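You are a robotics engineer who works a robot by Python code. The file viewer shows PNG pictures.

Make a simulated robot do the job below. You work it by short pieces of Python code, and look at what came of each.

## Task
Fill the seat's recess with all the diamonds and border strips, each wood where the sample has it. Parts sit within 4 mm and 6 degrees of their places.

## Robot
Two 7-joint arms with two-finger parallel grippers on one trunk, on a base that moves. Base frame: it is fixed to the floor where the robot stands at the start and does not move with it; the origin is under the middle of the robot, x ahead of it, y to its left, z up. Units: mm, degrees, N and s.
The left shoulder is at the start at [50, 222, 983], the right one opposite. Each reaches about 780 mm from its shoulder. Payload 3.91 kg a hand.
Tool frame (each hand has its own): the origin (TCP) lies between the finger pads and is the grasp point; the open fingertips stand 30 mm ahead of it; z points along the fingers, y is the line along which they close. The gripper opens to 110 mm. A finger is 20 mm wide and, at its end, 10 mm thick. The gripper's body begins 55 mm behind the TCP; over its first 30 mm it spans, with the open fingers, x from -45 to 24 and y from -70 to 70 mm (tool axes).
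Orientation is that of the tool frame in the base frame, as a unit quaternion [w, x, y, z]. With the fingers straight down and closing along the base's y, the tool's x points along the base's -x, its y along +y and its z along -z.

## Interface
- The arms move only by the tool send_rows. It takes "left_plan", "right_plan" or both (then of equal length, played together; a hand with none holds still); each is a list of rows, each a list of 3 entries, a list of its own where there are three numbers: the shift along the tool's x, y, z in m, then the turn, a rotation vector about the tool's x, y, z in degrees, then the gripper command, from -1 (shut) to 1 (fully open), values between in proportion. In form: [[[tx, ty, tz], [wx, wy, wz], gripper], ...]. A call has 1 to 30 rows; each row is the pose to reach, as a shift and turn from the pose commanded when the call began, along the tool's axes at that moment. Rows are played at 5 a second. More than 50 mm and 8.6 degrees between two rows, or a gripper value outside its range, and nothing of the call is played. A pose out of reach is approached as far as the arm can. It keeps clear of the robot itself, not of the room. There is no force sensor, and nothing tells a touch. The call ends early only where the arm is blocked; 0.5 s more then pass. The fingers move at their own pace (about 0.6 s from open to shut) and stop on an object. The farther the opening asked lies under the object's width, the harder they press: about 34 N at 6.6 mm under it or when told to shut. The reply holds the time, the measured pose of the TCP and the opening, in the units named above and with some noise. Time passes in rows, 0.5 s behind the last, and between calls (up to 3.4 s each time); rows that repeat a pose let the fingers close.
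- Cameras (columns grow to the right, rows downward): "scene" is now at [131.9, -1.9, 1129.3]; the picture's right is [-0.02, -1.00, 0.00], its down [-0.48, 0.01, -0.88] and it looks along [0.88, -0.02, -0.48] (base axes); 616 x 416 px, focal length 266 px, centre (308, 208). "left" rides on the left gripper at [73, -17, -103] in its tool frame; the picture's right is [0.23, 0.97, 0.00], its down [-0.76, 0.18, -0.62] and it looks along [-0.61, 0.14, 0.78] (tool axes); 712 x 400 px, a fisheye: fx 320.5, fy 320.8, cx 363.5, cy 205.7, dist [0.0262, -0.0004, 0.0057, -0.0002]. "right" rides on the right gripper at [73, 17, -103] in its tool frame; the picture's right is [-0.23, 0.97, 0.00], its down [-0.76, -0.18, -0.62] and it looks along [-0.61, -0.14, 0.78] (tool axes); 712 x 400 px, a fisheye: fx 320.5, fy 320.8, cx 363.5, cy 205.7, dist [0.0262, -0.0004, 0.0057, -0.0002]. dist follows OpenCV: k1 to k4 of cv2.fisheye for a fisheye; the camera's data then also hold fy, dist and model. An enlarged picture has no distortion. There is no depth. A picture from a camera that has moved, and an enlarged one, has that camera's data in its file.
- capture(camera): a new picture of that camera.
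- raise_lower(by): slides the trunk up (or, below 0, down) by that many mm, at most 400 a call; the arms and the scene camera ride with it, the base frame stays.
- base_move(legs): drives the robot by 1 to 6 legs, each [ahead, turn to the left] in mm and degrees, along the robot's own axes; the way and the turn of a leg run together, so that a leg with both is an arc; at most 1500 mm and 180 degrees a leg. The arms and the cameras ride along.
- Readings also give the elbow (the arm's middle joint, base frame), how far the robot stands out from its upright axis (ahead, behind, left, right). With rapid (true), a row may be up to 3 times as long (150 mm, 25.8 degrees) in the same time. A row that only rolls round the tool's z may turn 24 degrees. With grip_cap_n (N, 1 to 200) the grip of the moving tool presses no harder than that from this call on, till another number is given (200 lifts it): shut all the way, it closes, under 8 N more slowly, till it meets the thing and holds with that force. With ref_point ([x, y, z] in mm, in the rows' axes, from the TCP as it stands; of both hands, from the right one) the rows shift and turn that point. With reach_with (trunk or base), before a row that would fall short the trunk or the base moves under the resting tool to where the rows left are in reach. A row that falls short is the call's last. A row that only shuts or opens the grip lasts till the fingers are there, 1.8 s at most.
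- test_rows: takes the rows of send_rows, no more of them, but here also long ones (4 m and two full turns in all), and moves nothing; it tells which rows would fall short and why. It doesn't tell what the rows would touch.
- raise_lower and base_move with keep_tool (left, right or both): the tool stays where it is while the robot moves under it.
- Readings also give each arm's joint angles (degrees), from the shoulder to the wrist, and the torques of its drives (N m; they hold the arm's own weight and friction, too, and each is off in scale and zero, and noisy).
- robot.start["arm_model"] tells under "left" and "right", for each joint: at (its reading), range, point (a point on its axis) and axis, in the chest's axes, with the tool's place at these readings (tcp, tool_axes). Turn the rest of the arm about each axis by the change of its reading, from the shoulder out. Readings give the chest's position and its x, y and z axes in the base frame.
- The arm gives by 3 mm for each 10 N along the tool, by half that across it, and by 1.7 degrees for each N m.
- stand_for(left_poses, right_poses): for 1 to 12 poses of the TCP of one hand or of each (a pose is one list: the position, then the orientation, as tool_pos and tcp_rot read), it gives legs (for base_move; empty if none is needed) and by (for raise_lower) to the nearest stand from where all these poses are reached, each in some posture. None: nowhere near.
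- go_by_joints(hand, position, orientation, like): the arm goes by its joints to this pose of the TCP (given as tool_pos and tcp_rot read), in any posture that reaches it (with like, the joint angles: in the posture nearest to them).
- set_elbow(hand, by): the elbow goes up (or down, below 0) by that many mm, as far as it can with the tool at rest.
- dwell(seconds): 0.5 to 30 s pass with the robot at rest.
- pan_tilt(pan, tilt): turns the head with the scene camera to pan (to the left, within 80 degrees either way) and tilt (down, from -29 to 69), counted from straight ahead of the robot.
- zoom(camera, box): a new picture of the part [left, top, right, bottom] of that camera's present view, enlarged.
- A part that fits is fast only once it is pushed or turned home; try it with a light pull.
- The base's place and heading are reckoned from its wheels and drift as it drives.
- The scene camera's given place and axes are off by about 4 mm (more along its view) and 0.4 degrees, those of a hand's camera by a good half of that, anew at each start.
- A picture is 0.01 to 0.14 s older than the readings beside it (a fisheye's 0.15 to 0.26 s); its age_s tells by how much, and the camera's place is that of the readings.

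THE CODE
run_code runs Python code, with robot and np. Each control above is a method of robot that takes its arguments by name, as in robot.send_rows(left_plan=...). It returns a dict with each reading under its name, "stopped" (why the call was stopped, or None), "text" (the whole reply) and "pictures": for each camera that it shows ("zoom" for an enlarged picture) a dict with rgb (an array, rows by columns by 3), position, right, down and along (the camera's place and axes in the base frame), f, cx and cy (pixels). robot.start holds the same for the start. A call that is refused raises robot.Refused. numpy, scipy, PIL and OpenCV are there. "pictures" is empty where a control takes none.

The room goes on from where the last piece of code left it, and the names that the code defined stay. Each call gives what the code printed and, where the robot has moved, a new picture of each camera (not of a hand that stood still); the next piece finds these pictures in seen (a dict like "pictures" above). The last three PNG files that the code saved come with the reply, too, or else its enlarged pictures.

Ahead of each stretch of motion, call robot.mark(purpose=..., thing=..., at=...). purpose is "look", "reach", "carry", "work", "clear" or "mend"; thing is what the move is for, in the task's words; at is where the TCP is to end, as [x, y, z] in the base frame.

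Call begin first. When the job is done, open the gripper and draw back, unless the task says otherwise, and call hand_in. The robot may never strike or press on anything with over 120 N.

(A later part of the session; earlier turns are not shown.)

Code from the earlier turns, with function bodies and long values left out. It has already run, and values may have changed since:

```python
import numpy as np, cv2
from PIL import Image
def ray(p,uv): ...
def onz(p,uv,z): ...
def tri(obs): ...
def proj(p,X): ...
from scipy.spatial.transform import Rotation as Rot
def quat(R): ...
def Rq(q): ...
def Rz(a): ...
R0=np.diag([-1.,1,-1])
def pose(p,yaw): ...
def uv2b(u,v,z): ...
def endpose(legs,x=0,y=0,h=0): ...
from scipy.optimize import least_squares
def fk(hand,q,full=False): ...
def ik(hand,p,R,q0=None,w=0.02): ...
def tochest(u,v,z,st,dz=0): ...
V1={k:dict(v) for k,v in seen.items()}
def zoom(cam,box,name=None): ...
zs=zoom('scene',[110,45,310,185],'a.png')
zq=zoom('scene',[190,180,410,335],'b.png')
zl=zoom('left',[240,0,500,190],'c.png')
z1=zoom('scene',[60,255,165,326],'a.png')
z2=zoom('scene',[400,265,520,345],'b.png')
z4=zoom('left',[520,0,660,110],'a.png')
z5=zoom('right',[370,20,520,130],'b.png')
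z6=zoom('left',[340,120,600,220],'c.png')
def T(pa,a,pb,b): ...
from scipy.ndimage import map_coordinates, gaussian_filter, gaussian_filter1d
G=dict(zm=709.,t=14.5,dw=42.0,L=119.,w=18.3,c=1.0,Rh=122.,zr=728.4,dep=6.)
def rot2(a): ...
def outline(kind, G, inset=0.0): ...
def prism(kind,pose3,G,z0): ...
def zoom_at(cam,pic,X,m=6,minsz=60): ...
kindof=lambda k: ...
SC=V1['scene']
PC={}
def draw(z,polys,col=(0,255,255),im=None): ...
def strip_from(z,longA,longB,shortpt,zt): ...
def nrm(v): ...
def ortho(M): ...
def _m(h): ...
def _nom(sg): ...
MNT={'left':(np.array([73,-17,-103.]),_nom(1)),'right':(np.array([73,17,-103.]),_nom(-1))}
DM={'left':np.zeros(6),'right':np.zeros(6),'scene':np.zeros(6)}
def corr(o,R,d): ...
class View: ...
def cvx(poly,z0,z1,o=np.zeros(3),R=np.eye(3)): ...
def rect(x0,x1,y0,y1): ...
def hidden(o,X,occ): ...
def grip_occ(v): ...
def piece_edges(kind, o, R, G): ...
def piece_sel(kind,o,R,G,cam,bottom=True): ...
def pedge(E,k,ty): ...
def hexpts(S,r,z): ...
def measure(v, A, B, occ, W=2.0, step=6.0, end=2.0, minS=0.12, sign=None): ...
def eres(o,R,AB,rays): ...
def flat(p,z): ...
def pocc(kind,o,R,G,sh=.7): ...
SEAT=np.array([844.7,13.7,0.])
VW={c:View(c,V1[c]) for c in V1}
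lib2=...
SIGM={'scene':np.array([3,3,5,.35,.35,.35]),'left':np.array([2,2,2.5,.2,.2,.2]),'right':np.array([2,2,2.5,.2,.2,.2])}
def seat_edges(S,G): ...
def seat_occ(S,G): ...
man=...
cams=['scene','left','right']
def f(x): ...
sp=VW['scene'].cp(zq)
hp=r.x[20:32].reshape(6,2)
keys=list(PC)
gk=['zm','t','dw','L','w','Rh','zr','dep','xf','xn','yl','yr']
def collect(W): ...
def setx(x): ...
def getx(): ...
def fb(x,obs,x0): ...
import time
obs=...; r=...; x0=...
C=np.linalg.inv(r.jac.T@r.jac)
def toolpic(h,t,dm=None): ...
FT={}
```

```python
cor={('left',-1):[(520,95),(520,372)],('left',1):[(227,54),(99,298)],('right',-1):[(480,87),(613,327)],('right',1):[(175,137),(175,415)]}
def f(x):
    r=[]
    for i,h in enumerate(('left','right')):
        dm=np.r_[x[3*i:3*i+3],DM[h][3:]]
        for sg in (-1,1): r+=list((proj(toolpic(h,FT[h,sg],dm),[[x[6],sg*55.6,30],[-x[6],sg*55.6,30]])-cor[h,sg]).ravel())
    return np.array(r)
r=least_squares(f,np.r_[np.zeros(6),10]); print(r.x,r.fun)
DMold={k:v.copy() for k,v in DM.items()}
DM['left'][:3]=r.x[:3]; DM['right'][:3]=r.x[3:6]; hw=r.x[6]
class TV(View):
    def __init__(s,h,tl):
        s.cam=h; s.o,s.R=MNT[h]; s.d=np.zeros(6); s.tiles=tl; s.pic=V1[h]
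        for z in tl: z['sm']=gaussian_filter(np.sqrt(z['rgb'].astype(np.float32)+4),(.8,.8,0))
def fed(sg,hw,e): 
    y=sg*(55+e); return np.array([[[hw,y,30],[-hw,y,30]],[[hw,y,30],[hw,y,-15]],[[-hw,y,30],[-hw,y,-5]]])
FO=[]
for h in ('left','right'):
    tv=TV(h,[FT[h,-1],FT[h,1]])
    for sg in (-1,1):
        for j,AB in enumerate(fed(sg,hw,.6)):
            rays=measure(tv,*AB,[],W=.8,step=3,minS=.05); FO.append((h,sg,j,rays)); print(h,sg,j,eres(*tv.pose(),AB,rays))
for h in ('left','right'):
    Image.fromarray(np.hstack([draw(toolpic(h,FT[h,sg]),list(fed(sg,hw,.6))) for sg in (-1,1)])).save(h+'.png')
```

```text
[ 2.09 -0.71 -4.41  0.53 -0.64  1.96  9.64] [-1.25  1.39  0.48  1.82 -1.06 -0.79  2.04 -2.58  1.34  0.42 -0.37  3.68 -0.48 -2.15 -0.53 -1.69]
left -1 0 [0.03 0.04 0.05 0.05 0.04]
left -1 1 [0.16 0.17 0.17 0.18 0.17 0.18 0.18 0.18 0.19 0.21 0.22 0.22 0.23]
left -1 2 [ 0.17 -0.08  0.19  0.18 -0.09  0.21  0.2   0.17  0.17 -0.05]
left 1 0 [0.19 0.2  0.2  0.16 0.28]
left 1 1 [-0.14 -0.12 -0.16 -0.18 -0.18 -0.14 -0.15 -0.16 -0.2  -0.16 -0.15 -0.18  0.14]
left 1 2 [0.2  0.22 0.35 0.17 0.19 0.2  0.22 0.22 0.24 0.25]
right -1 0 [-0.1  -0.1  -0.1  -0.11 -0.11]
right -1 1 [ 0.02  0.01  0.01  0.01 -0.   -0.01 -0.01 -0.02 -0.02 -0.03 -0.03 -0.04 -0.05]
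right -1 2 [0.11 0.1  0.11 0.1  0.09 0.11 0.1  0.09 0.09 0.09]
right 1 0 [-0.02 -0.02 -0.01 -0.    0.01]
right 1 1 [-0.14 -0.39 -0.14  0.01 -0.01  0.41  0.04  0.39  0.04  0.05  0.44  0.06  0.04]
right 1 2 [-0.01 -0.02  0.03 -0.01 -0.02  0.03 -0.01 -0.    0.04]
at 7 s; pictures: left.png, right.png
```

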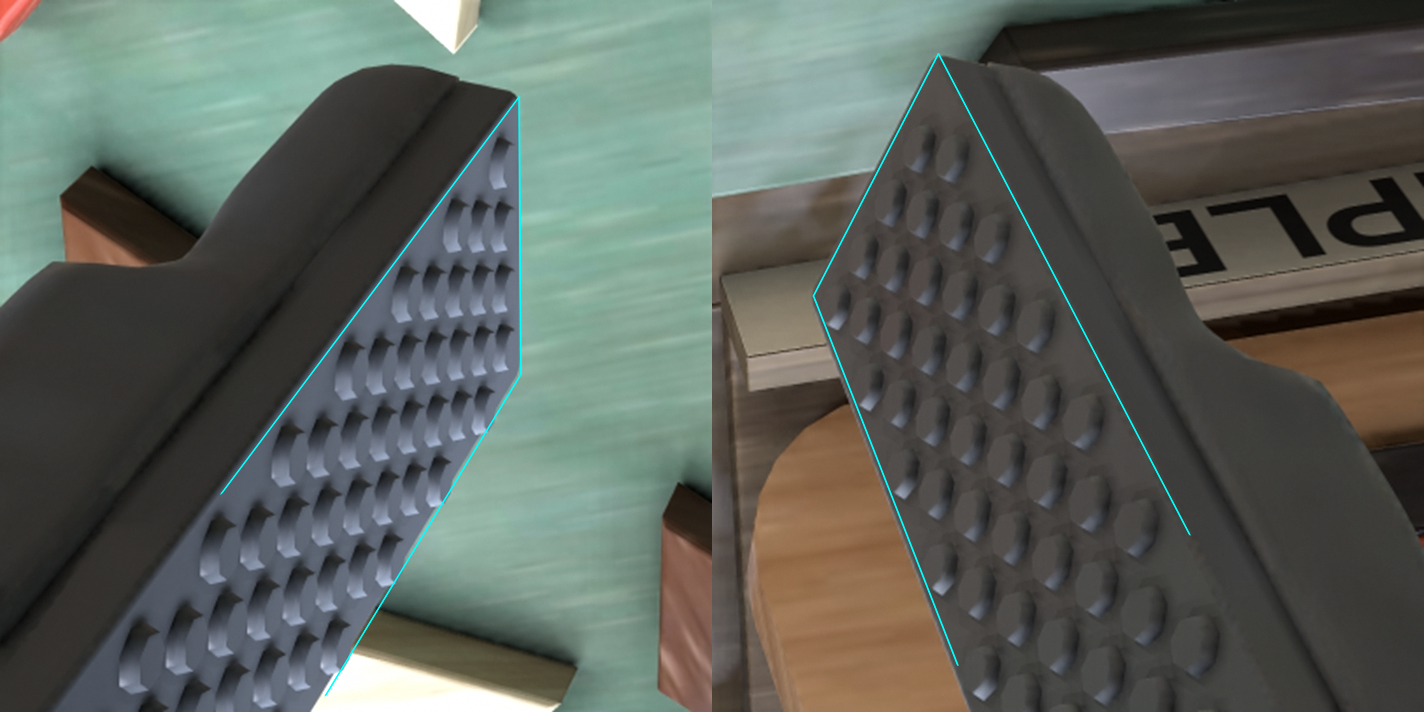

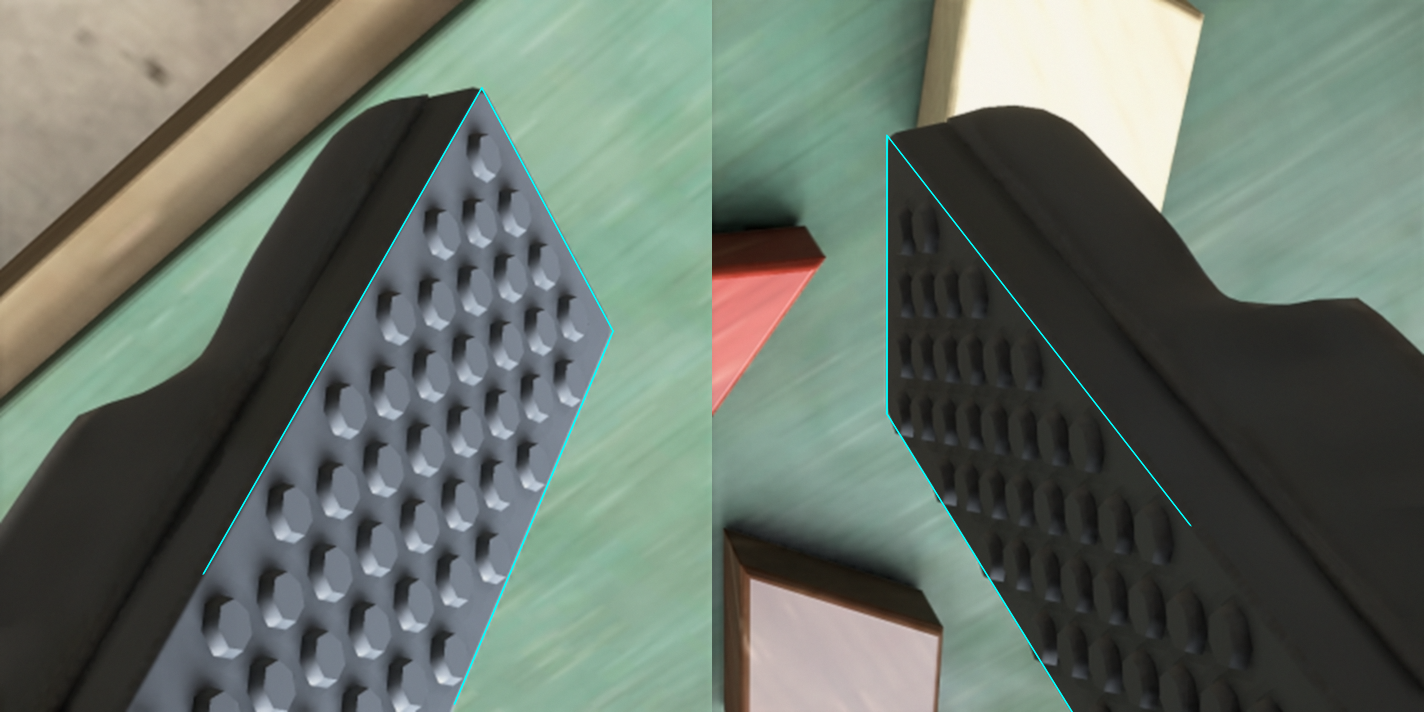

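```python
def finger_res(h,dm=None,hw=9.75,e=.6):
    r=[]
    o,R=corr(*MNT[h],DM[h] if dm is None else dm)
    for hh,sg,j,rays in FO:
        if hh==h and len(rays):
            AB=fed(sg,hw,e)[j]-[0,0,.25]; r.append(np.median(eres(o,R,AB,rays))/.2)
    return np.array(r)
def fb2(x,obs,x0):
    n=len(x)-18
    for i,c in enumerate(cams): VW[c].d=x[n+6*i:n+6*i+6]
    return np.r_[fb(x[:n],obs,x0[:n]),x[n:]/np.tile([.6,.6,.6,.08,.08,.08],3),finger_res('left'),finger_res('right')]
for h in ('left','right'): DM[h]=DMold[h].copy()
x0=np.r_[getx(),np.zeros(18)]; r=least_squares(fb2,x0,args=(obs,x0),max_nfev=20); fb2(r.x,obs,x0)
print({k:round(float(v),2) for k,v in G.items()},SEAT,DM,r.x[-18:],r.fun[-12:])
C=np.linalg.inv(r.jac.T@r.jac); print(np.sqrt(np.diag(C))[:33])
def toS(X): X=np.array(X,float); return np.r_[rot2(-SEAT[2])@(X[:2]-SEAT[:2]),X[2:]]
for k in PC: print(k,PC[k],toS(PC[k][:2]),(PC[k][2]-SEAT[2]+180)%360-180)
sp=VW['scene'].cp(zs); lp=VW['left'].cp(z6)
for nm,a,b in [('hexBL',(243,331),(553,456)),('hexL',(156,203),(712,585)),('inner',(218,257),(607,535)),('center',(301,202),(517,609)),('labelTL',(135,376),(677,388)),('labelTR',(495,375),(247,455))]:
    X,e=tri([(sp,a),(lp,b)]); print(nm,toS(X),e)
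zz=zoom('scene',[280,128,390,190],'a.png'); zz2=zoom('left',[290,190,440,270],'b.png'); zz3=zoom('left',[440,160,640,340],'c.png')
```

```text
{'zm': 716.03, 't': 16.02, 'dw': 41.03, 'L': 118.32, 'w': 19.02, 'c': 1.0, 'Rh': 119.57, 'zr': 741.17, 'dep': 5.57, 'xf': 135.55, 'xn': 135.56, 'yl': 143.87, 'yr': 146.96} [838.42  12.9   23.53] {'left': array([ 2.23, -0.47, -4.57,  0.07,  0.05,  0.09]), 'right': array([ 0.56, -0.39,  1.58,  0.26, -0.09,  0.15]), 'scene': array([ 1.22, -1.57,  1.4 ,  0.16, -0.15, -0.01])} [ 0.05 -0.06  0.02  0.01 -0.01 -0.    0.05 -0.51 -0.14  0.03 -0.    0.02  0.16  0.41  0.1   0.03 -0.01  0.03] [-0.39 -0.13  0.38  0.23 -0.5   0.52  0.06 -0.66  0.71 -0.44  0.54 -0.25]
[0.91 0.87 0.84 0.09 0.11 0.1  0.28 0.33 0.29 0.09 0.09 0.09 0.28 0.31 0.28 0.09 0.09 0.09 1.41 0.14 0.14 0.41 0.12 0.37 1.32 0.39 0.43 0.42 0.49
 0.47 0.74 0.77 0.1 ]
sA [ 703.28  399.62 -140.02] [ 30.49 408.52] -163.55581786133848
sB [660.63 285.81 296.46] [-54.05 321.2 ] -87.07521092431494
sC [625.39 226.34 109.48] [-110.1   280.74] 85.95025731711644
sD [856.31 307.82 204.56] [134.14 263.25] -178.97288770294892
sE [952.71 254.77 109.82] [201.35 176.13] 86.29187302073314
sF [993.72  76.88 131.22] [167.93  -3.34] 107.68834225541525
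L0 [749.21 271.84  59.84] [ 21.59 273.02] 36.312637452171515
L1 [ 909.07 -191.46  201.52] [ -16.82 -215.57] 177.9880578326638
L2 [1115.35 -197.88  110.87] [ 169.75 -303.81] 87.33945867986938
L3 [1150.53 -278.63   24.69] [ 169.76 -391.89] 1.1568523208439672
B0 [1079.87 -116.98   29.34] [ 169.51 -215.47] 5.808079499221407
B1 [1029.48 -235.15   26.4 ] [  76.14 -303.69] 2.8657931402167947
B2 [1064.77 -315.99  118.33] [  76.23 -391.91] 94.80403313852145
B3 [ 823.5  -228.75  115.35] [-110.16 -215.59] 91.8161883511001
R0 [ 944.26 -272.42  110.98] [ -16.88 -303.85] 87.44833712937373
R1 [ 979.51 -353.26   21.18] [ -16.83 -392.04] -2.3542157991158206
R2 [ 858.75 -309.63   25.85] [-110.13 -303.83] 2.314229002270338
R3 [ 894.02 -390.47  -61.09] [-110.07 -392.02] -84.62480562153216
hexBL [282.89 283.25 757.63] [0.3, 0.3]
hexL [327.33 340.53 851.27] [0.7, 0.7]
inner [314.8  298.5  809.64] [0.0, 0.0]
center [328.02 222.48 850.79] [0.3, 0.3]
labelTL [265.82 380.95 724.28] [0.4, 0.4]
labelTR [269.02  72.23 720.08] [1.9, 1.9]
at 7 s; pictures: a.png, b.png, c.png
```

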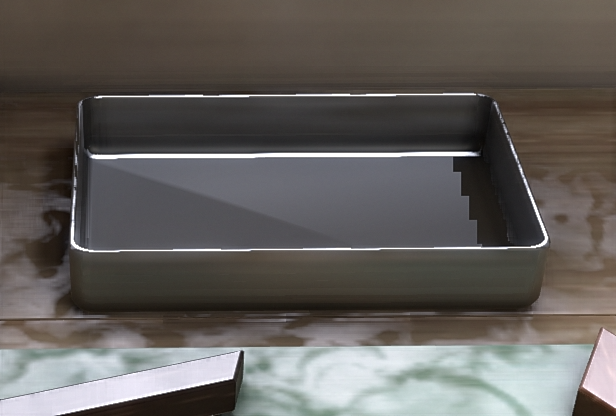

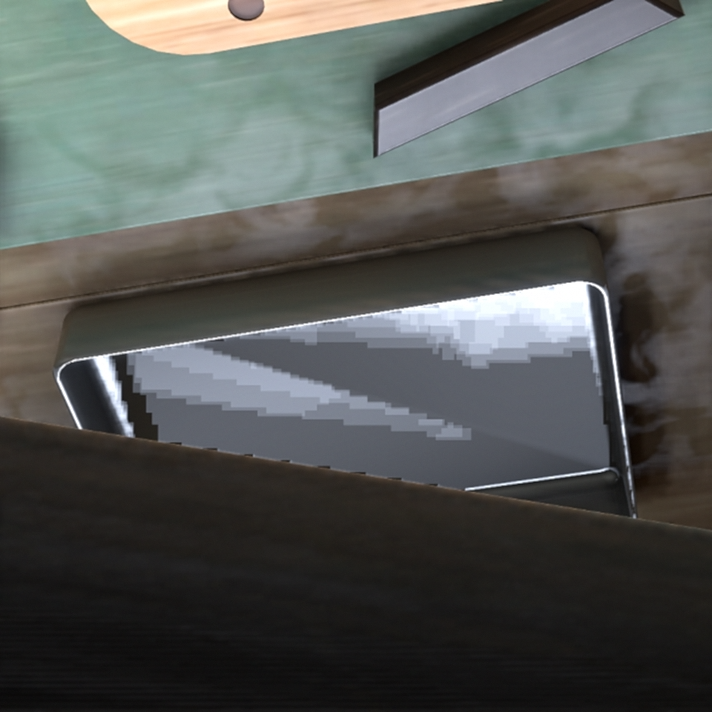

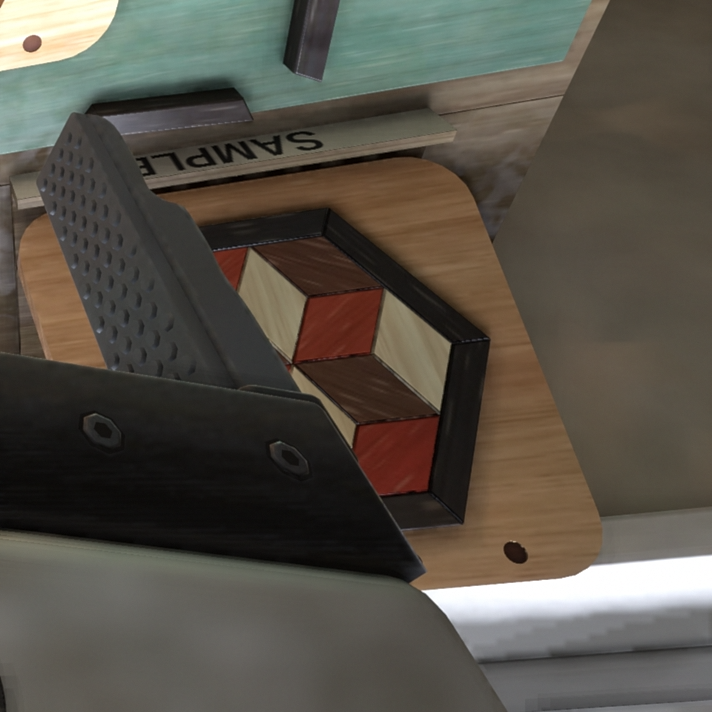

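```python
lib3=r'''
def fromS(X,Y): return SEAT[:2]+rot2(SEAT[2])@[X,Y]
def Rt(psi): return Rz(psi+SEAT[2])@R0
def yawof(R): return np.degrees(np.arctan2(-R[1,0],-R[0,0]))
def gcmd(gap): return float(np.clip(gap/55.-1,-1,1))
def to_rows(hand,poses):
    p0,Rc=CMD[hand][:2]
    return [[(Rc.T@(p-p0)/1000).tolist(),Rot.from_matrix(Rc.T@R).as_rotvec(degrees=True).tolist(),float(g)] for p,R,g in poses]
LOG=[]
def play(hand,poses,**kw):
    assert len(poses)<=30,len(poses)
    r=robot.send_rows(**{hand+'_plan':to_rows(hand,poses)},**kw)
    CMD[hand]=[poses[-1][0].copy(),poses[-1][1].copy(),poses[-1][2]]
    pm=np.array(r[hand+'_tool_pos']); Rm=Rq(r[hand+'_tcp_rot']); LOG.append((hand,CMD[hand],r)); LAST[hand]=r
    print('t',r['time_s'],'n',len(poses),'stopped',r['stopped'],'pos',pm,'err',pm-CMD[hand][0],'rot err',Rot.from_matrix(Rm@CMD[hand][1].T).as_rotvec(degrees=True),'gap',r[hand+'_finger_gap'],'q',np.round(r[hand+'_joint angles']),'chest',r['chest position'])
    if r['stopped']: print(r['text']); raise RuntimeError('stopped')
    return r
def test(hand,poses):
    return robot.test_rows(**{hand+'_plan':to_rows(hand,poses)})['text']
def ss(x): x=np.clip(x,0,1); return x*x*(3-2*x)
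def path(hand,p1,R1,g1=None,up=25,down=25,ztop=None,dyaw=None,vmax=42.,gfrac=(.15,.6),start=None,slow=1.):
    # lift, cruise, sink: one rounded path; the turn and the grip change happen on the way
    p0,Ra,g0=CMD[hand] if start is None else start; g1=g0 if g1 is None else g1; p1=np.array(p1,float)
    za=p0[2]+up if ztop is None else max(ztop,p0[2]); zb=p1[2]+down if ztop is None else max(ztop,p1[2])
    A=np.r_[p0[:2],za]; B=np.r_[p1[:2],zb]; Lh=np.linalg.norm(B-A); d=(B-A)/max(Lh,1e-9); rr=min(45,Lh/2)
    ra=min(za-p0[2],22)*1.0; rb=min(zb-p1[2],22)*1.0; t=np.linspace(0,1,30)[:,None]
    bez=lambda a,b,c:(1-t)**2*a+2*t*(1-t)*b+t*t*c
    Pp=np.vstack([p0,bez(A-[0,0,ra],A,A+d*rr),bez(B-d*rr,B,B-[0,0,rb]),p1])
    s=np.r_[0,np.cumsum(np.linalg.norm(np.diff(Pp,axis=0),axis=1)+1e-9)]; S=s[-1]
    sg=np.linspace(0,S,600); Pg=np.stack([np.interp(sg,s,Pp[:,i]) for i in range(3)],1)
    if dyaw is None: dyaw=(yawof(R1)-yawof(Ra)+180)%360-180
    s0,s1=s[8],s[-9]; fr=np.clip((sg-s0)/max(s1-s0,1e-6),0,1); fr=gaussian_filter1d(fr,12,mode='nearest'); fr=(fr-fr[0])/(fr[-1]-fr[0])
    v=np.minimum(vmax,np.minimum(np.sqrt(40+26*sg),np.sqrt(12+18*(S-sg))))/slow
    dt=np.maximum(np.diff(sg)/((v[1:]+v[:-1])/2),np.abs(np.diff(fr)*dyaw)/8.2); T=np.r_[0,np.cumsum(dt)]; n=int(np.ceil(T[-1]))
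    res=Rot.from_matrix(R1@(Rz(dyaw)@Ra).T).as_rotvec(); out=[]
    for k in range(1,n+1):
        tk=T[-1]*k/n; f=np.interp(tk,T,fr); p=np.array([np.interp(tk,T,Pg[:,i]) for i in range(3)])
        out.append((p,Rot.from_rotvec(res*f).as_matrix()@Rz(dyaw*f)@Ra,g0+(g1-g0)*ss((k/n-gfrac[0])/(gfrac[1]-gfrac[0]))))
    return out
def line(hand,p1,R1,n,g=None,start=None,lead=1.):
    # straight move; with lead<1 the sideways part and the turn are done early
    p0,Ra,g0=CMD[hand] if start is None else start; g=g0 if g is None else g; rv=Rot.from_matrix(R1@Ra.T).as_rotvec(); out=[]
    for k in range(1,n+1):
        f=ss(k/n); h=ss(k/n/lead); out.append((p0+(np.array(p1)-p0)*[h,h,f],Rot.from_rotvec(rv*h).as_matrix()@Ra,g))
    return out
'''
exec(lib3)
LAST={}
hd=-1.36; bp=np.array([439.5,-156.1,0])
CMD={'left':[bp+Rz(hd)@[377.1,145.6,1056.7],Rz(hd)@R0,1.],'right':[bp+Rz(hd)@[357.6,-185.5,1016.3],Rz(hd)@R0,1.]}
print(CMD['left'][0],CMD['right'][0])
ap=G['Rh']*np.cos(np.pi/6)-G['w']/2
def slotS(phi,inw=0): return fromS(*(rot2(phi)@[ap-inw,0]))
seq=[('sD',1,60,-30),('sA',16.4,120,30),('sB',93,180,90),('sF',107.7,0,90),('sE',86.3,300,30),('sC',86,240,-30)]
poses=[]
for k,a,phi,b in seq:
    poses+=[(np.r_[PC[k][:2],795],Rt(a),0),(np.r_[PC[k][:2],755],Rt(a),0),(np.r_[slotS(phi),805],Rt(b),0),(np.r_[slotS(phi),774],Rt(b),0)]
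print(test('left',poses[:12])); print(test('left',poses[12:]))
for p,R,g in poses[1::2]:
    q,e=ik('left',Rz(-hd)@(p-bp-[0,0,983]),Rz(-hd)@R); print(q.round(0),round(e,1))
```

```text
[ 819.95  -19.49 1056.7 ] [ 792.6  -350.04 1016.3 ]
every row is in reach
left hand would fall short: row 9, 10, 11 (row 9: joint 4 at its end (1 is at the shoulder); short by 87.0 mm and 12.0 degrees; another posture of the arm reaches the last pose; with reach_with the robot looks for a place from which the rows are in reach)
[  77.   80.  -82.   92.  -92.   85. -143.] 0.0
[  92.   63.  -96.  113.  -91.   86. -135.] 0.0
[  44.  112.  -67.  103.  -78.   67. -147.] 0.0
[ 91.  67. -95. 133. -93.  86. -59.] 0.0
[ 44. 120. -69. 131. -86.  61. -48.] 0.0
[  97.   46. -102.  132.  -91.   81.   21.] 0.0
[ 90.  37. -98.  71. -87.  82. -14.] 0.0
[  95.   45. -100.   93.  -87.   83.  -17.] 0.0
[ 88.  59. -94.  72. -89.  84. -56.] 0.0
[  96.   32. -102.   93.  -85.   81.  -65.] 0.0
[ 50. 123. -75. 144. -92.  63. -44.] 5.9
[  98.   31. -103.  111.  -87.   80. -106.] 0.0
at 7 s; pictures: scene
```

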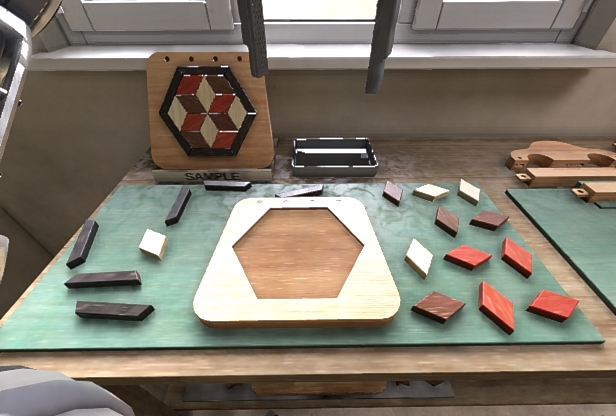

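```python
for dz in (100,130):
    pp=[(p-[0,0,dz],R,g) for p,R,g in poses]
    print(dz,test('left',pp[:12])); print(test('left',pp[8:16])); print(test('left',pp[12:]))
    for p,R,g in pp[1::2]:
        q,e=ik('left',Rz(-hd)@(p-bp-[0,0,983]),Rz(-hd)@R); print(q.round(0),round(e,1))
```

```text
100 every row is in reach
every row is in reach
every row is in reach
[  61.   75.  -80.   86.  -96.   71. -143.] 0.0
[  75.   60.  -95.  108. -103.   76. -135.] 0.0
[  26.  103.  -67.   97.  -80.   49. -146.] 0.0
[  67.   64.  -91.  128. -111.   79.  -59.] 0.0
[  14.  110.  -63.  124. -101.   40.  -37.] 0.0
[  76.   45. -102.  127. -111.   79.   20.] 0.0
[ 77.  34. -94.  64. -95.  75. -16.] 0.0
[ 79.  43. -96.  89. -98.  76. -18.] 0.0
[ 72.  55. -88.  65. -94.  74. -58.] 0.0
[ 81.  30. -99.  88. -98.  76. -66.] 0.0
[  19.  109.  -71.  138. -119.   43.  -24.] 0.0
[  82.   30. -103.  107. -102.   76. -106.] 0.0
130 every row is in reach
every row is in reach
every row is in reach
[  57.   73.  -80.   82.  -97.   67. -144.] 0.0
[  71.   59.  -95.  105. -106.   73. -136.] 0.0
[  19.  100.  -64.   94.  -81.   45. -145.] 0.0
[  61.   63.  -90.  125. -116.   77.  -60.] 0.0
[   9.  105.  -61.  121. -106.   38.  -33.] 0.0
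[  70.   44. -101.  124. -116.   78.   19.] 0.0
[ 73.  32. -93.  60. -97.  72. -18.] 0.0
[  74.   42.  -95.   86. -101.   74.  -18.] 0.0
[ 68.  53. -87.  62. -95.  71. -60.] 0.0
[  76.   29.  -98.   85. -101.   74.  -66.] 0.0
[  14.  104.  -70.  134. -125.   42.  -20.] 0.0
[  77.   29. -103.  104. -106.   74. -107.] 0.0
at 7 s; pictures: scene
```

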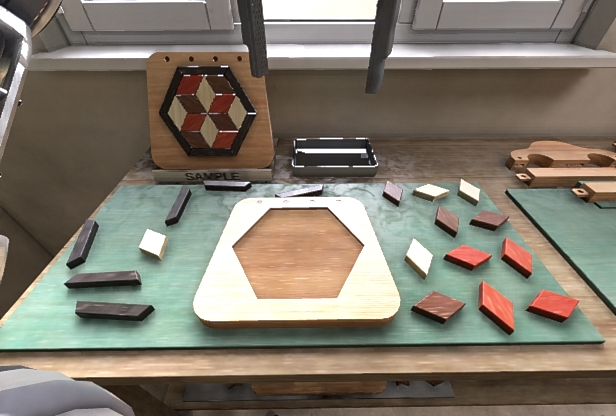

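```python
tgt=np.r_[PC['sD'][:2],785]
robot.mark(purpose='reach',thing='border strip (first, for the far left side)',at=tgt.tolist())
r=robot.raise_lower(by=110); print(r['text'])
for h in CMD: CMD[h][0]=CMD[h][0]+[0,0,110]
ps=path('left',tgt,Rt(1),gcmd(36),up=0,down=45); print(len(ps),test('left',ps))
r=play('left',ps)
```

```text
time_s: 8.8
left_tool_pos: [819.5, -19.7, 1165.8]
left_tcp_rot: [0.0, 0.011, 1.0, 0.001]
left_finger_gap: 110.0
left_joint angles: [120.3, 35.1, -78.3, 94.3, -60.4, 115.2, -111.2]
left_joint torques: [8.86, -1.23, 4.19, -2.48, 0.0, 0.15, 0.05]
left_elbow: [713.3, 214.0, 1222.0]
right_tool_pos: [792.6, -349.7, 1126.1]
right_tcp_rot: [0.0, 0.012, 1.0, 0.0]
right_finger_gap: 110.1
right_joint angles: [113.2, 45.4, -73.7, 106.5, -62.7, 115.3, -110.2]
right_joint torques: [10.38, -1.95, 4.85, -1.76, 0.14, 0.05, 0.06]
right_elbow: [684.0, -581.6, 1183.8]
trunk travel left (down, up): [-335.0, 147.0]
robot x, y, heading: [439.9, -156.4, -1.3]
stands out: [423.0, 293.0, 444.0, 488.0]
chest position: [439.3, -154.5, 1091.8]
chest axes: [[0.9997, -0.0238, -0.0001], [0.0238, 0.9997, 0.0], [0.0001, 0.0, 1.0]]
head pan, tilt: [24.1, 42.0]
16 every row is in reach
t 12.3 n 16 stopped None pos [856.8 308.9 786.2] err [0.49 1.08 1.2 ] rot err [ 0.02 -0.11 -0.16] gap 35.8 q [  85.   76. -108.   87.  -90.   68. -143.] chest [438.8, -156.3, 1097.0]
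at 12 s; pictures: scene, right, left
```

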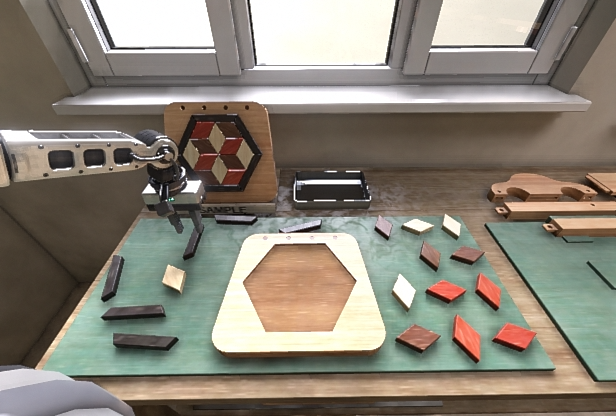

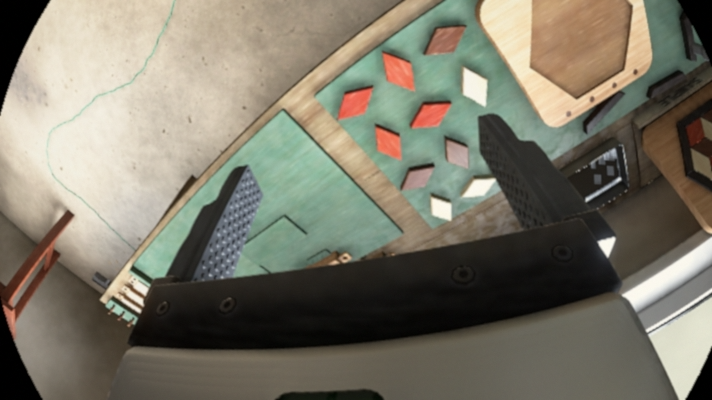

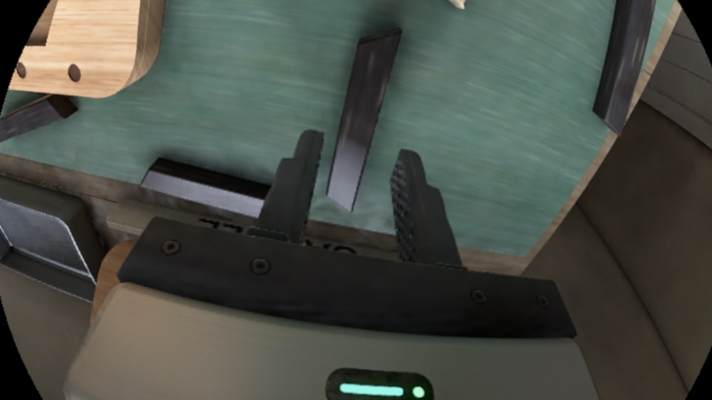

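```python
lib4=r'''
Z0={k:None for k in PC}   # None: on the mat ; 'in': in the recess ; 'held'
HELD={}
def zof(k): return G['zm'] if Z0[k] is None else G['zr']-G['dep']
def inview(v,X,m=0):
    uv=proj(v.cp(),X); h,w=v.pic['rgb'].shape[:2]; o,R=v.pose()
    return (uv[:,0]>m)&(uv[:,0]<w-m)&(uv[:,1]>m)&(uv[:,1]<h-m)&(((X-o)@R[:,2])>.45*np.linalg.norm(X-o,axis=1))
def heldpose(v,hp,d=None):
    o,R=v.tool(d); return o+R@hp[:3],R@Rot.from_rotvec(np.radians([hp[3],hp[4],0])).as_matrix()@R0@Rz(hp[5])
def cover(v,pts,cell=110):
    # zoom tiles over the visible ones of these points
    o,_=v.pose(); pts=pts[inview(v,pts,2)&~hidden(o,pts,grip_occ(v))]
    if not len(pts): return
    uv=proj(v.cp(),pts); h,w=v.pic['rgb'].shape[:2]; left=np.ones(len(uv),bool)
    while left.any():
        i=np.where(left)[0]; j=i[np.argmin(uv[i,0])]; m=left&(uv[:,0]<uv[j,0]+cell); y0=uv[m,1].min(); m&=uv[:,1]<y0+cell
        c=(uv[m].min(0)+uv[m].max(0))/2; lo=np.maximum(c-cell/2-16,0); hi=np.minimum(c+cell/2+16,[w,h]); left&=~m
        z=zoom(v.cam,[round(lo[0]),round(lo[1]),round(hi[0]),round(hi[1])]); z['sm']=gaussian_filter(np.sqrt(z['rgb'].astype(np.float32)+4),(.8,.8,0)); v.tiles.append(z)
def dens(E,n=14): E=np.array(E).reshape(-1,2,3); t=np.linspace(0,1,n)[None,:,None]; return (E[:,:1]*(1-t)+E[:,1:]*t).reshape(-1,3)
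def newview(hand,held=None,rng=260):
    pic=robot.capture(camera=hand)['pictures'][hand]; v=View(hand,pic,LAST[hand][hand+'_finger_gap']); v.cmd=[CMD[hand][0].copy(),CMD[hand][1].copy()]
    v.held=held; v.Z0=dict(Z0); o,_=v.tool(); pts=[dens(seat_edges(SEAT,G)[[0,1,2,3,4,5,12,13,14,15]],24)]
    for k in PC:
        if k==held: pts.append(dens(piece_edges(kindof(k),*heldpose(v,HELD[k]),G)))
        else: pts.append(dens(piece_edges(kindof(k),*flat(PC[k],zof(k)),G)))
    pts=np.vstack(pts); pts=pts[np.linalg.norm(pts[:,:2]-o[:2],axis=1)<rng]; cover(v,pts); return v
def occl(v):
    oc=grip_occ(v)+seat_occ2()
    for k in PC: oc.append(pocc(kindof(k),*(heldpose(v,HELD[k]) if k==v.held else flat(PC[k],zof(k))),G))
    return oc
def seat_occ2():
    o=np.array([SEAT[0],SEAT[1],0]); a=G['Rh']*np.cos(np.pi/6)
    return [cvx(rect(-G['xn']+1,G['xf']-1,-G['yr']+1,G['yl']-1),G['zm'],G['zr']-G['dep']-.5,o,Rz(SEAT[2]))]+[cvx(rect(a+.7,a+28,-75,75),G['zm'],G['zr']-.7,o,Rz(SEAT[2]+60*i)) for i in range(6)]
def gather(v,W,skip=()):
    o,_=v.pose(); oc=occl(v); obs=[]
    for k in PC:
        if k in skip: continue
        po=heldpose(v,HELD[k]) if k==v.held else flat(PC[k],zof(k))
        if np.linalg.norm(po[0][:2]-v.tool()[0][:2])>300: continue
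        E=piece_edges(kindof(k),*po,G)
        for s,ty,w in piece_sel(kindof(k),*po,G,o,bottom=Z0[k]!='in'):
            if Z0[k]=='in' and ty==3: continue
            rays=measure(v,*pedge(E,s,ty),oc,W=W,step=6 if ty!=3 else 5)
            if len(rays): obs.append((k,s,ty,w,rays))
    E=seat_edges(SEAT,G)
    for i in [0,1,2,3,4,5,12,13,14,15]:
        rays=measure(v,*E[i],oc,W=W,step=8)
        if len(rays): obs.append(('seat',i,0,1.,rays))
    return obs
def vres(v,obs):
    SE=seat_edges(SEAT,G); pp=v.pose(); EE={}; out=[]
    for k,s,ty,w,rays in obs:
        if k!='seat' and k not in EE: EE[k]=piece_edges(kindof(k),*(heldpose(v,HELD[k]) if k==v.held else flat(PC[k],zof(k))),G)
        out.append(eres(*pp,SE[s] if k=='seat' else pedge(EE[k],s,ty),rays))
    return out
def rob(e,w,s=.15): e=e/s; return w*np.sign(e)*np.sqrt(np.log1p(e*e))
def locate(v,free=(),Ws=(2.5,1.5,1.),sig=(1.5,1.5,1.5,.15,.15,.15),psig=1.,skip=(),show=True):
    h=v.held; P0={k:PC[k].copy() for k in free}; H0=HELD[h].copy() if h else None
    for W in Ws:
        obs=gather(v,W,skip)
        def f(x):
            v.d=x[:6]; r=[x[:6]/sig]
            for i,k in enumerate(free): PC[k]=x[6+3*i:9+3*i].copy(); r.append((PC[k]-P0[k])/psig)
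            if h: HELD[h]=x[-6:].copy(); r.append((HELD[h]-H0)/[2,.4,1.5,.5,.7,.7])
            return np.concatenate(r+[rob(e,o[3],.15*max(1,W/1.2)) for e,o in zip(vres(v,obs),obs)])
        r=least_squares(f,np.concatenate([v.d]+[PC[k] for k in free]+([HELD[h]] if h else [])),max_nfev=25); f(r.x)
    v.obs=obs; o,R=v.tool(); v.err=(o-v.cmd[0],Rot.from_matrix(R@v.cmd[1].T).as_rotvec(degrees=True))
    if show:
        print('view d',v.d,'tool-cmd',*v.err)
        print('  '.join(f"{k}.{s}.{ty}:{len(e)}|{np.median(e):.2f}" for (k,s,ty,w,_),e in zip(obs,vres(v,obs))))
        for k in free: print(' moved',k,PC[k]-P0[k])
        if h: print(' held',HELD[h])
def overlay(v,X,name=None,m=10,extra=(),marks=True):
    z=zoom_at(v.cam,v.cp(),X,m); p=v.cp(z); im=z['rgb'].copy(); o,R=v.pose(); oc=occl(v)
    im=(255*(im/255.)**.7).astype(np.uint8)
    def dots(E,col):
        for AB in np.array(E).reshape(-1,2,3):
            Q=dens([AB],max(2,int(np.linalg.norm(AB[1]-AB[0])/1.5))); Q=Q[~hidden(o,Q,oc)]; Q=Q[(Q-o)@R[:,2]>10]
            if len(Q):
                for u in proj(p,Q):
                    if abs(u).max()<3000: cv2.circle(im,(int(u[0]*16),int(u[1]*16)),14,col,-1,cv2.LINE_AA,4)
    for k in PC:
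        E=piece_edges(kindof(k),*(heldpose(v,HELD[k]) if k==v.held else flat(PC[k],zof(k))),G); dots(E,(255,0,255) if k==v.held else (0,255,255))
    dots(seat_edges(SEAT,G),(0,0,255))
    for E in extra: dots(E,(255,255,0))
    if name: Image.fromarray(im).save(name)
    return im
'''
exec(lib4)
v=newview('left'); VS=[v]; print(len(v.tiles)); locate(v)
overlay(v,np.vstack(prism('s',PC['sD'],G,G['zm'])),'a.png');
c=np.r_[PC['sD'][:2]+rot2(PC['sD'][2])@[50,0],725]
overlay(v,c+np.array([[15,15,8],[-15,-15,-8],[15,-15,0],[-15,15,0]]),'b.png',2);
```

```text
9
view d [ 0.77  1.01 -0.56  0.1  -0.07 -0.05] tool-cmd [0.5  1.93 2.93] [-0.08 -0.12 -0.07]
sA.0.0:18|0.04  sA.1.4:2|-0.45  sA.1.2:2|-0.04  sA.2.4:14|-0.18  sA.2.2:15|0.29  sA.3.4:2|-0.19  sA.0.3:2|0.27  sA.1.3:2|-0.06  sB.2.4:3|-0.20  sB.2.2:11|-0.04  sB.3.3:2|0.10  sD.0.1:19|0.02  sD.1.4:2|0.73  sD.2.4:15|1.02  sD.3.1:2|-0.42  sD.1.3:2|-0.07  sD.3.3:2|0.47  sE.0.1:7|-0.18  sE.2.4:10|-0.92  sE.2.2:10|-0.02  sE.3.1:2|0.09  sE.3.3:2|0.18  sF.0.1:19|0.38  sF.1.4:2|0.38  sF.1.2:2|-0.50  sF.2.4:15|0.67  sF.3.0:2|0.16  sF.1.3:2|-0.40  sF.3.3:2|0.03  L0.0.1:7|-0.26  L0.1.1:5|-0.02  L0.3.4:4|0.73  L0.0.3:2|0.16  seat.0.0:5|-0.06  seat.1.0:12|-0.01  seat.12.0:12|-0.06  seat.14.0:6|-0.16
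at 12 s; pictures: a.png, b.png
```

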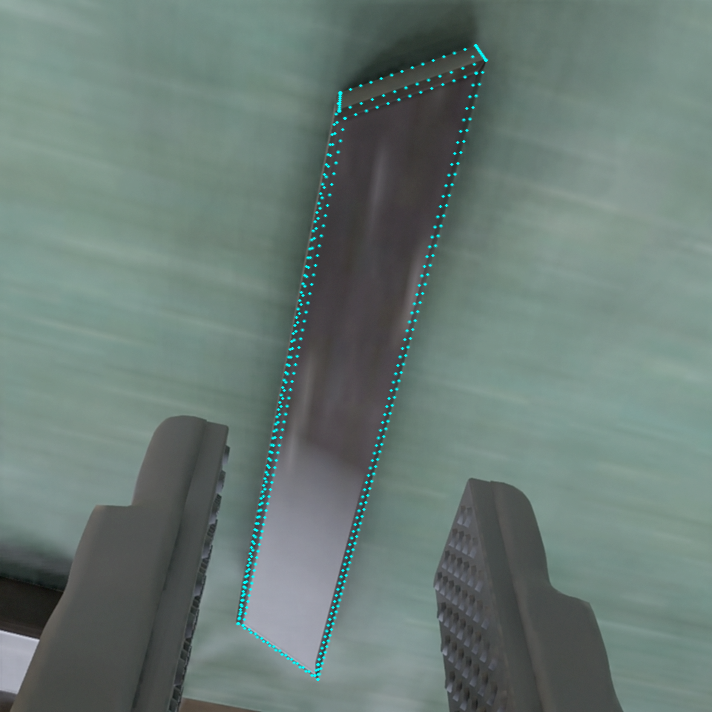

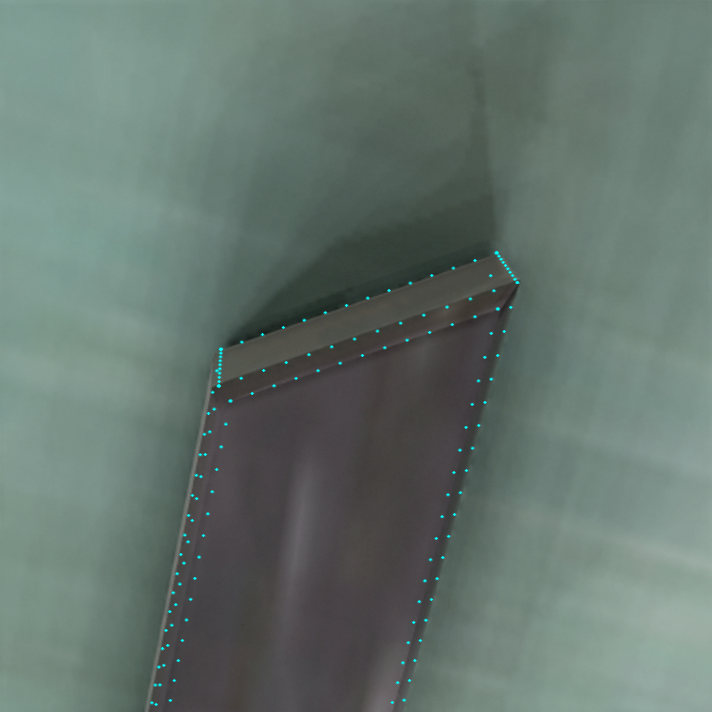

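```python
lib5=r'''
def piece_fine(kind,o,R,G,cam):
    f=outline(kind,G); c=R.T@(cam-o); out=[]; vis=[]
    for k in range(4):
        e=f[(k+1)%4]-f[k]; n=nrm([e[1],-e[0]]); a=n@(c[:2]-f[k]); b=c[2]-G['t']; vis.append(a>0); h=np.hypot(a,b)
        s12=G['c']*(a+b)/h; s23=(G['t']-G['c'])*a/h
        if s12<.15: out.append((k,0,1.))
        elif s23<=0:
            out.append((k,1,1. if s12>.5 else .5))
            if s12>.6: out.append((k,0,.6))
        else:
            out.append((k,0,.6)); out.append((k,2,.7))
            if s23>.9: out.append((k,1,.6))
    for k in range(4):
        if vis[k]!=vis[k-1]: out.append((k,3,.7))
    return out
def gather(v,W,skip=()):
    o,_=v.pose(); oc=occl(v); obs=[]
    for k in PC:
        if k in skip: continue
        po=heldpose(v,HELD[k]) if k==v.held else flat(PC[k],zof(k))
        if np.linalg.norm(po[0][:2]-v.tool()[0][:2])>260: continue
        E=piece_edges(kindof(k),*po,G)
        for s,ty,w in (piece_fine(kindof(k),*po,G,o) if W<.8 else piece_sel(kindof(k),*po,G,o,bottom=Z0[k]!='in')):
            if Z0[k]=='in' and ty==3 and W>=.8: continue
            rays=measure(v,*pedge(E,s,ty),oc,W=W,step=5 if ty!=3 else 4,minS=.12 if W>=.8 else .05)
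            if len(rays): obs.append((k,s,ty,w,rays))
    E=seat_edges(SEAT,G)
    for i in [0,1,2,3,4,5,12,13,14,15]+([6,7,8,9,10,11] if W<.8 else []):
        if 6<=i<12:
            n=Rz(SEAT[2]+60*(i-6))[:,0]; dd=E[i].mean(0)-o
            if n@dd/-dd[2]<.3: continue
        rays=measure(v,*E[i],oc,W=max(W,.7),step=8)
        if len(rays): obs.append(('seat',i,0,.4 if 6<=i<12 else 1.,rays))
    return obs
def squeeze(rays):
    if len(rays)<=2: return rays,np.ones(len(rays))*.7
    best=None
    for i in range(len(rays)):
        for j in range(i+max(1,len(rays)//3),len(rays)):
            n=nrm(np.cross(rays[i],rays[j])); c=np.minimum(np.abs(rays@n),6e-4).sum()
            if best is None or c<best[0]: best=(c,n)
    m=np.abs(rays@best[1])<6e-4; q=rays[m]; n=np.linalg.svd(q)[2][-1]; e=q[[0,-1]]; e=e-np.outer(e@n,n)
    return e,np.ones(2)*min(1.3,np.sqrt(m.sum()/4))*m.mean()
def bundle(items,gkeys,mounts,nfev=12,s=.15):
    # items: (view, obs, ident) ; ident maps a part name to the key of its pose in OB
    from scipy.sparse import lil_matrix
    blocks={}; x0=[]
    def add(n,val): blocks[n]=slice(len(x0),len(x0)+len(val)); x0.extend(val)
    add('G',[G[k] for k in gkeys]); add('seat',SEAT)
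    for c in mounts: add(c,DM[c])
    data=[]
    for i,(v,obs,idn) in enumerate(items):
        add(('v',i),v.d); rows=[]
        for k,sd,ty,w,rays in obs:
            ry,ww=squeeze(rays); key=k if k=='seat' else idn[k]
            if key not in blocks: add(key,OB[key])
            rows.append((key,sd,ty,w*ww,ry))
        data.append(rows)
    x0=np.array(x0,float)
    def f(x,sp=None):
        for k,val in zip(gkeys,x[blocks['G']]): G[k]=val
        SEAT[:]=x[blocks['seat']]; r=[]; dep=[]
        for c in mounts:
            DM[c]=x[blocks[c]].copy(); r.append(DM[c]/SIGM[c]); dep.append([c])
            if c!='scene': r.append(finger_res(c)); dep.append([c])
        EE={'seat':seat_edges(SEAT,G)}
        for key in blocks:
            if key in OB:
                OB[key]=x[blocks[key]].copy()
                if key[1]!='held': EE[key]=piece_edges(kindof(key[0]),*flat(OB[key],G['zm'] if key[1]=='mat' else G['zr']-G['dep']),G)
        for i,((v,_,_),rows) in enumerate(zip(items,data)):
            v.d=x[blocks['v',i]].copy(); r.append(v.d/[.7,.7,.7,.08,.08,.08]); dep.append([('v',i)]); o,R=v.pose(); AB=[];RY=[];WW=[]
            for key,sd,ty,w,ry in rows:
                if key!='seat' and key[1]=='held' and (key,i) not in EE: EE[key,i]=piece_edges(kindof(key[0]),*heldpose(v,OB[key]),G)
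                e=EE['seat'][sd] if key=='seat' else pedge(EE[key,i] if key[1]=='held' else EE[key],sd,ty)
                AB+=[e]*len(ry); RY.append(ry); WW.append(w)
            C=(np.array(AB)-o)@R; n=np.cross(C[:,0],C[:,1]); n/=np.linalg.norm(n,axis=1)[:,None]; D=np.linalg.norm(C.mean(1),axis=1)
            e=rob((np.vstack(RY)*n).sum(1)*D,np.concatenate(WW),s*np.maximum(1,D/220))
            if sp is None: r.append(e)
            else:
                j=0
                for key,sd,ty,w,ry in rows: r.append(e[j:j+len(ry)]); j+=len(ry); dep.append(['G',key,('v',i)]+([v.cam] if v.cam in mounts else []))
        if sp is not None:
            M=np.zeros((sum(map(len,r)),len(x)),bool); j=0
            for e,dd in zip(r,dep):
                for b in dd: M[j:j+len(e),blocks[b]]=1
                j+=len(e)
            return M
        return np.concatenate(r)
    M=f(x0,1)
    from scipy.optimize._numdiff import approx_derivative,group_columns
    grp=group_columns(M); pri=np.full(len(x0),1/20.)
    for key in blocks:
        if key in OB and key[1]=='held': pri[blocks[key]]=1/np.array([3,1,3,1,1,1.])
    jac=lambda x:np.vstack([approx_derivative(f,x,method='2-point',abs_step=1e-4,sparsity=(M,grp)).toarray(),np.diag(pri)])
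    r=least_squares(lambda x:np.r_[f(x),(x-x0)*pri],x0,jac=jac,max_nfev=nfev); f(r.x); sd=np.sqrt(np.diag(np.linalg.inv(r.jac.T@r.jac)))
    print('rms',np.sqrt(np.mean(r.fun**2)).round(2),{k:f'{G[k]:.2f}({e:.2f})' for k,e in zip(gkeys,sd)},SEAT)
    for c in mounts: print(c,DM[c],sd[blocks[c]])
'''
exec(lib5)
OB={(k,'mat'):PC[k].copy() for k in PC}; idmat={k:(k,'mat') for k in PC}
ITEMS=[(VW[c],[(k,s,ty,w*(.5 if ty==4 else 1),ry) for cc,k,s,ty,w,ry in obs if cc==c],idmat) for c in cams]
G['w']=19.3
gk2=['zm','t','dw','L','w','c','Rh','zr','dep','xf','xn','yl','yr']
for it in range(3):
    t0=time.time(); ob=gather(v,.6 if it else .75); bundle(ITEMS+[(v,ob,idmat)],gk2,cams)
    for k in PC: PC[k]=OB[k,'mat'].copy()
    print(time.time()-t0,v.d)
print('  '.join(f"{k}.{s}.{ty}:{len(e)}|{np.median(e):.2f}" for (k,s,ty,w,_),e in zip(ob,vres(v,ob))))
overlay(v,c+np.array([[15,15,8],[-15,-15,-8],[15,-15,0],[-15,15,0]]),'b.png',2) if False else None
cc=np.r_[PC['sD'][:2]+rot2(PC['sD'][2])@[50,0],725]
overlay(v,cc+np.array([[15,15,8],[-15,-15,-8],[15,-15,0],[-15,15,0]]),'b.png',2);
overlay(v,np.array([[*fromS(x,y),z] for x in (70,150) for y in (40,150) for z in (716,741)]),'a.png',2);
```

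```text
rms 0.32 {'zm': '715.80(0.78)', 't': '16.04(0.16)', 'dw': '41.10(0.11)', 'L': '118.39(0.29)', 'w': '19.20(0.10)', 'c': '1.19(0.10)', 'Rh': '119.60(0.20)', 'zr': '740.81(0.74)', 'dep': '5.32(0.87)', 'xf': '135.56(0.25)', 'xn': '135.59(0.27)', 'yl': '144.11(0.40)', 'yr': '148.31(0.37)'} [838.62  12.62  23.55]
scene [ 1.29 -1.26  1.62  0.17 -0.13 -0.03] [0.96 0.92 0.89 0.09 0.1  0.09]
left [ 2.33 -0.26 -4.6   0.13  0.02  0.04] [0.24 0.32 0.3  0.08 0.07 0.08]
right [ 0.56 -0.57  1.6   0.2  -0.1   0.14] [0.28 0.34 0.29 0.1  0.09 0.08]
3.2038254737854004 [ 0.34  0.42 -0.27  0.04 -0.01 -0.03]
rms 0.31 {'zm': '715.80(0.78)', 't': '16.11(0.15)', 'dw': '41.10(0.11)', 'L': '118.42(0.28)', 'w': '19.19(0.10)', 'c': '1.27(0.08)', 'Rh': '119.60(0.20)', 'zr': '740.82(0.74)', 'dep': '5.32(0.87)', 'xf': '135.56(0.25)', 'xn': '135.59(0.27)', 'yl': '144.10(0.40)', 'yr': '148.31(0.37)'} [838.61  12.61  23.55]
scene [ 1.29 -1.25  1.61  0.17 -0.13 -0.03] [0.96 0.92 0.89 0.09 0.1  0.09]
left [ 2.34 -0.26 -4.6   0.13  0.02  0.04] [0.24 0.32 0.3  0.08 0.07 0.08]
right [ 0.56 -0.57  1.59  0.2  -0.09  0.14] [0.28 0.34 0.29 0.1  0.09 0.08]
2.4041662216186523 [ 0.34  0.41 -0.27  0.04 -0.01 -0.03]
rms 0.31 {'zm': '715.81(0.78)', 't': '16.12(0.15)', 'dw': '41.10(0.11)', 'L': '118.43(0.28)', 'w': '19.20(0.10)', 'c': '1.28(0.08)', 'Rh': '119.60(0.20)', 'zr': '740.82(0.74)', 'dep': '5.32(0.87)', 'xf': '135.56(0.25)', 'xn': '135.59(0.27)', 'yl': '144.10(0.40)', 'yr': '148.31(0.37)'} [838.61  12.61  23.55]
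scene [ 1.29 -1.25  1.61  0.17 -0.13 -0.03] [0.96 0.92 0.89 0.09 0.1  0.09]
left [ 2.34 -0.26 -4.6   0.13  0.02  0.04] [0.24 0.32 0.3  0.08 0.07 0.08]
right [ 0.56 -0.57  1.59  0.2  -0.09  0.14] [0.28 0.34 0.29 0.1  0.09 0.08]
2.4893598556518555 [ 0.35  0.41 -0.27  0.03 -0.02 -0.03]
sA.0.0:22|0.06  sA.1.0:3|0.48  sA.1.2:3|-0.05  sA.1.1:3|0.34  sA.2.0:16|-0.04  sA.2.2:18|0.23  sA.2.1:18|-0.00  sA.3.0:3|-0.03  sA.3.2:3|0.15  sA.3.1:3|-0.15  sA.0.3:2|0.15  sA.1.3:2|0.00  sB.2.0:4|0.00  sB.2.2:14|0.02  sB.2.1:5|-0.11  sB.3.1:1|-0.09  sB.3.3:2|0.11  sD.0.1:22|0.04  sD.0.0:22|0.19  sD.1.0:3|0.20  sD.1.2:3|-0.09  sD.1.1:3|0.05  sD.2.0:18|0.12  sD.2.2:18|-0.01  sD.3.1:3|0.00  sD.1.3:2|0.05  sD.3.3:2|0.26  sE.0.0:7|-0.10  sE.2.0:12|0.01  sE.2.2:12|-0.06  sE.2.1:12|-0.04  sE.3.1:3|-0.00  sE.3.0:3|-0.27  sE.3.3:2|0.07  L0.0.1:8|-0.05  L0.0.0:5|0.73  L0.1.1:6|-0.02  L0.3.0:4|-0.14  L0.3.2:5|-0.05  L0.3.1:5|0.11  L0.0.3:2|0.21  seat.0.0:5|-0.02  seat.1.0:12|0.01  seat.12.0:12|-0.02  seat.14.0:5|0.01
at 12 s; pictures: b.png, a.png
```

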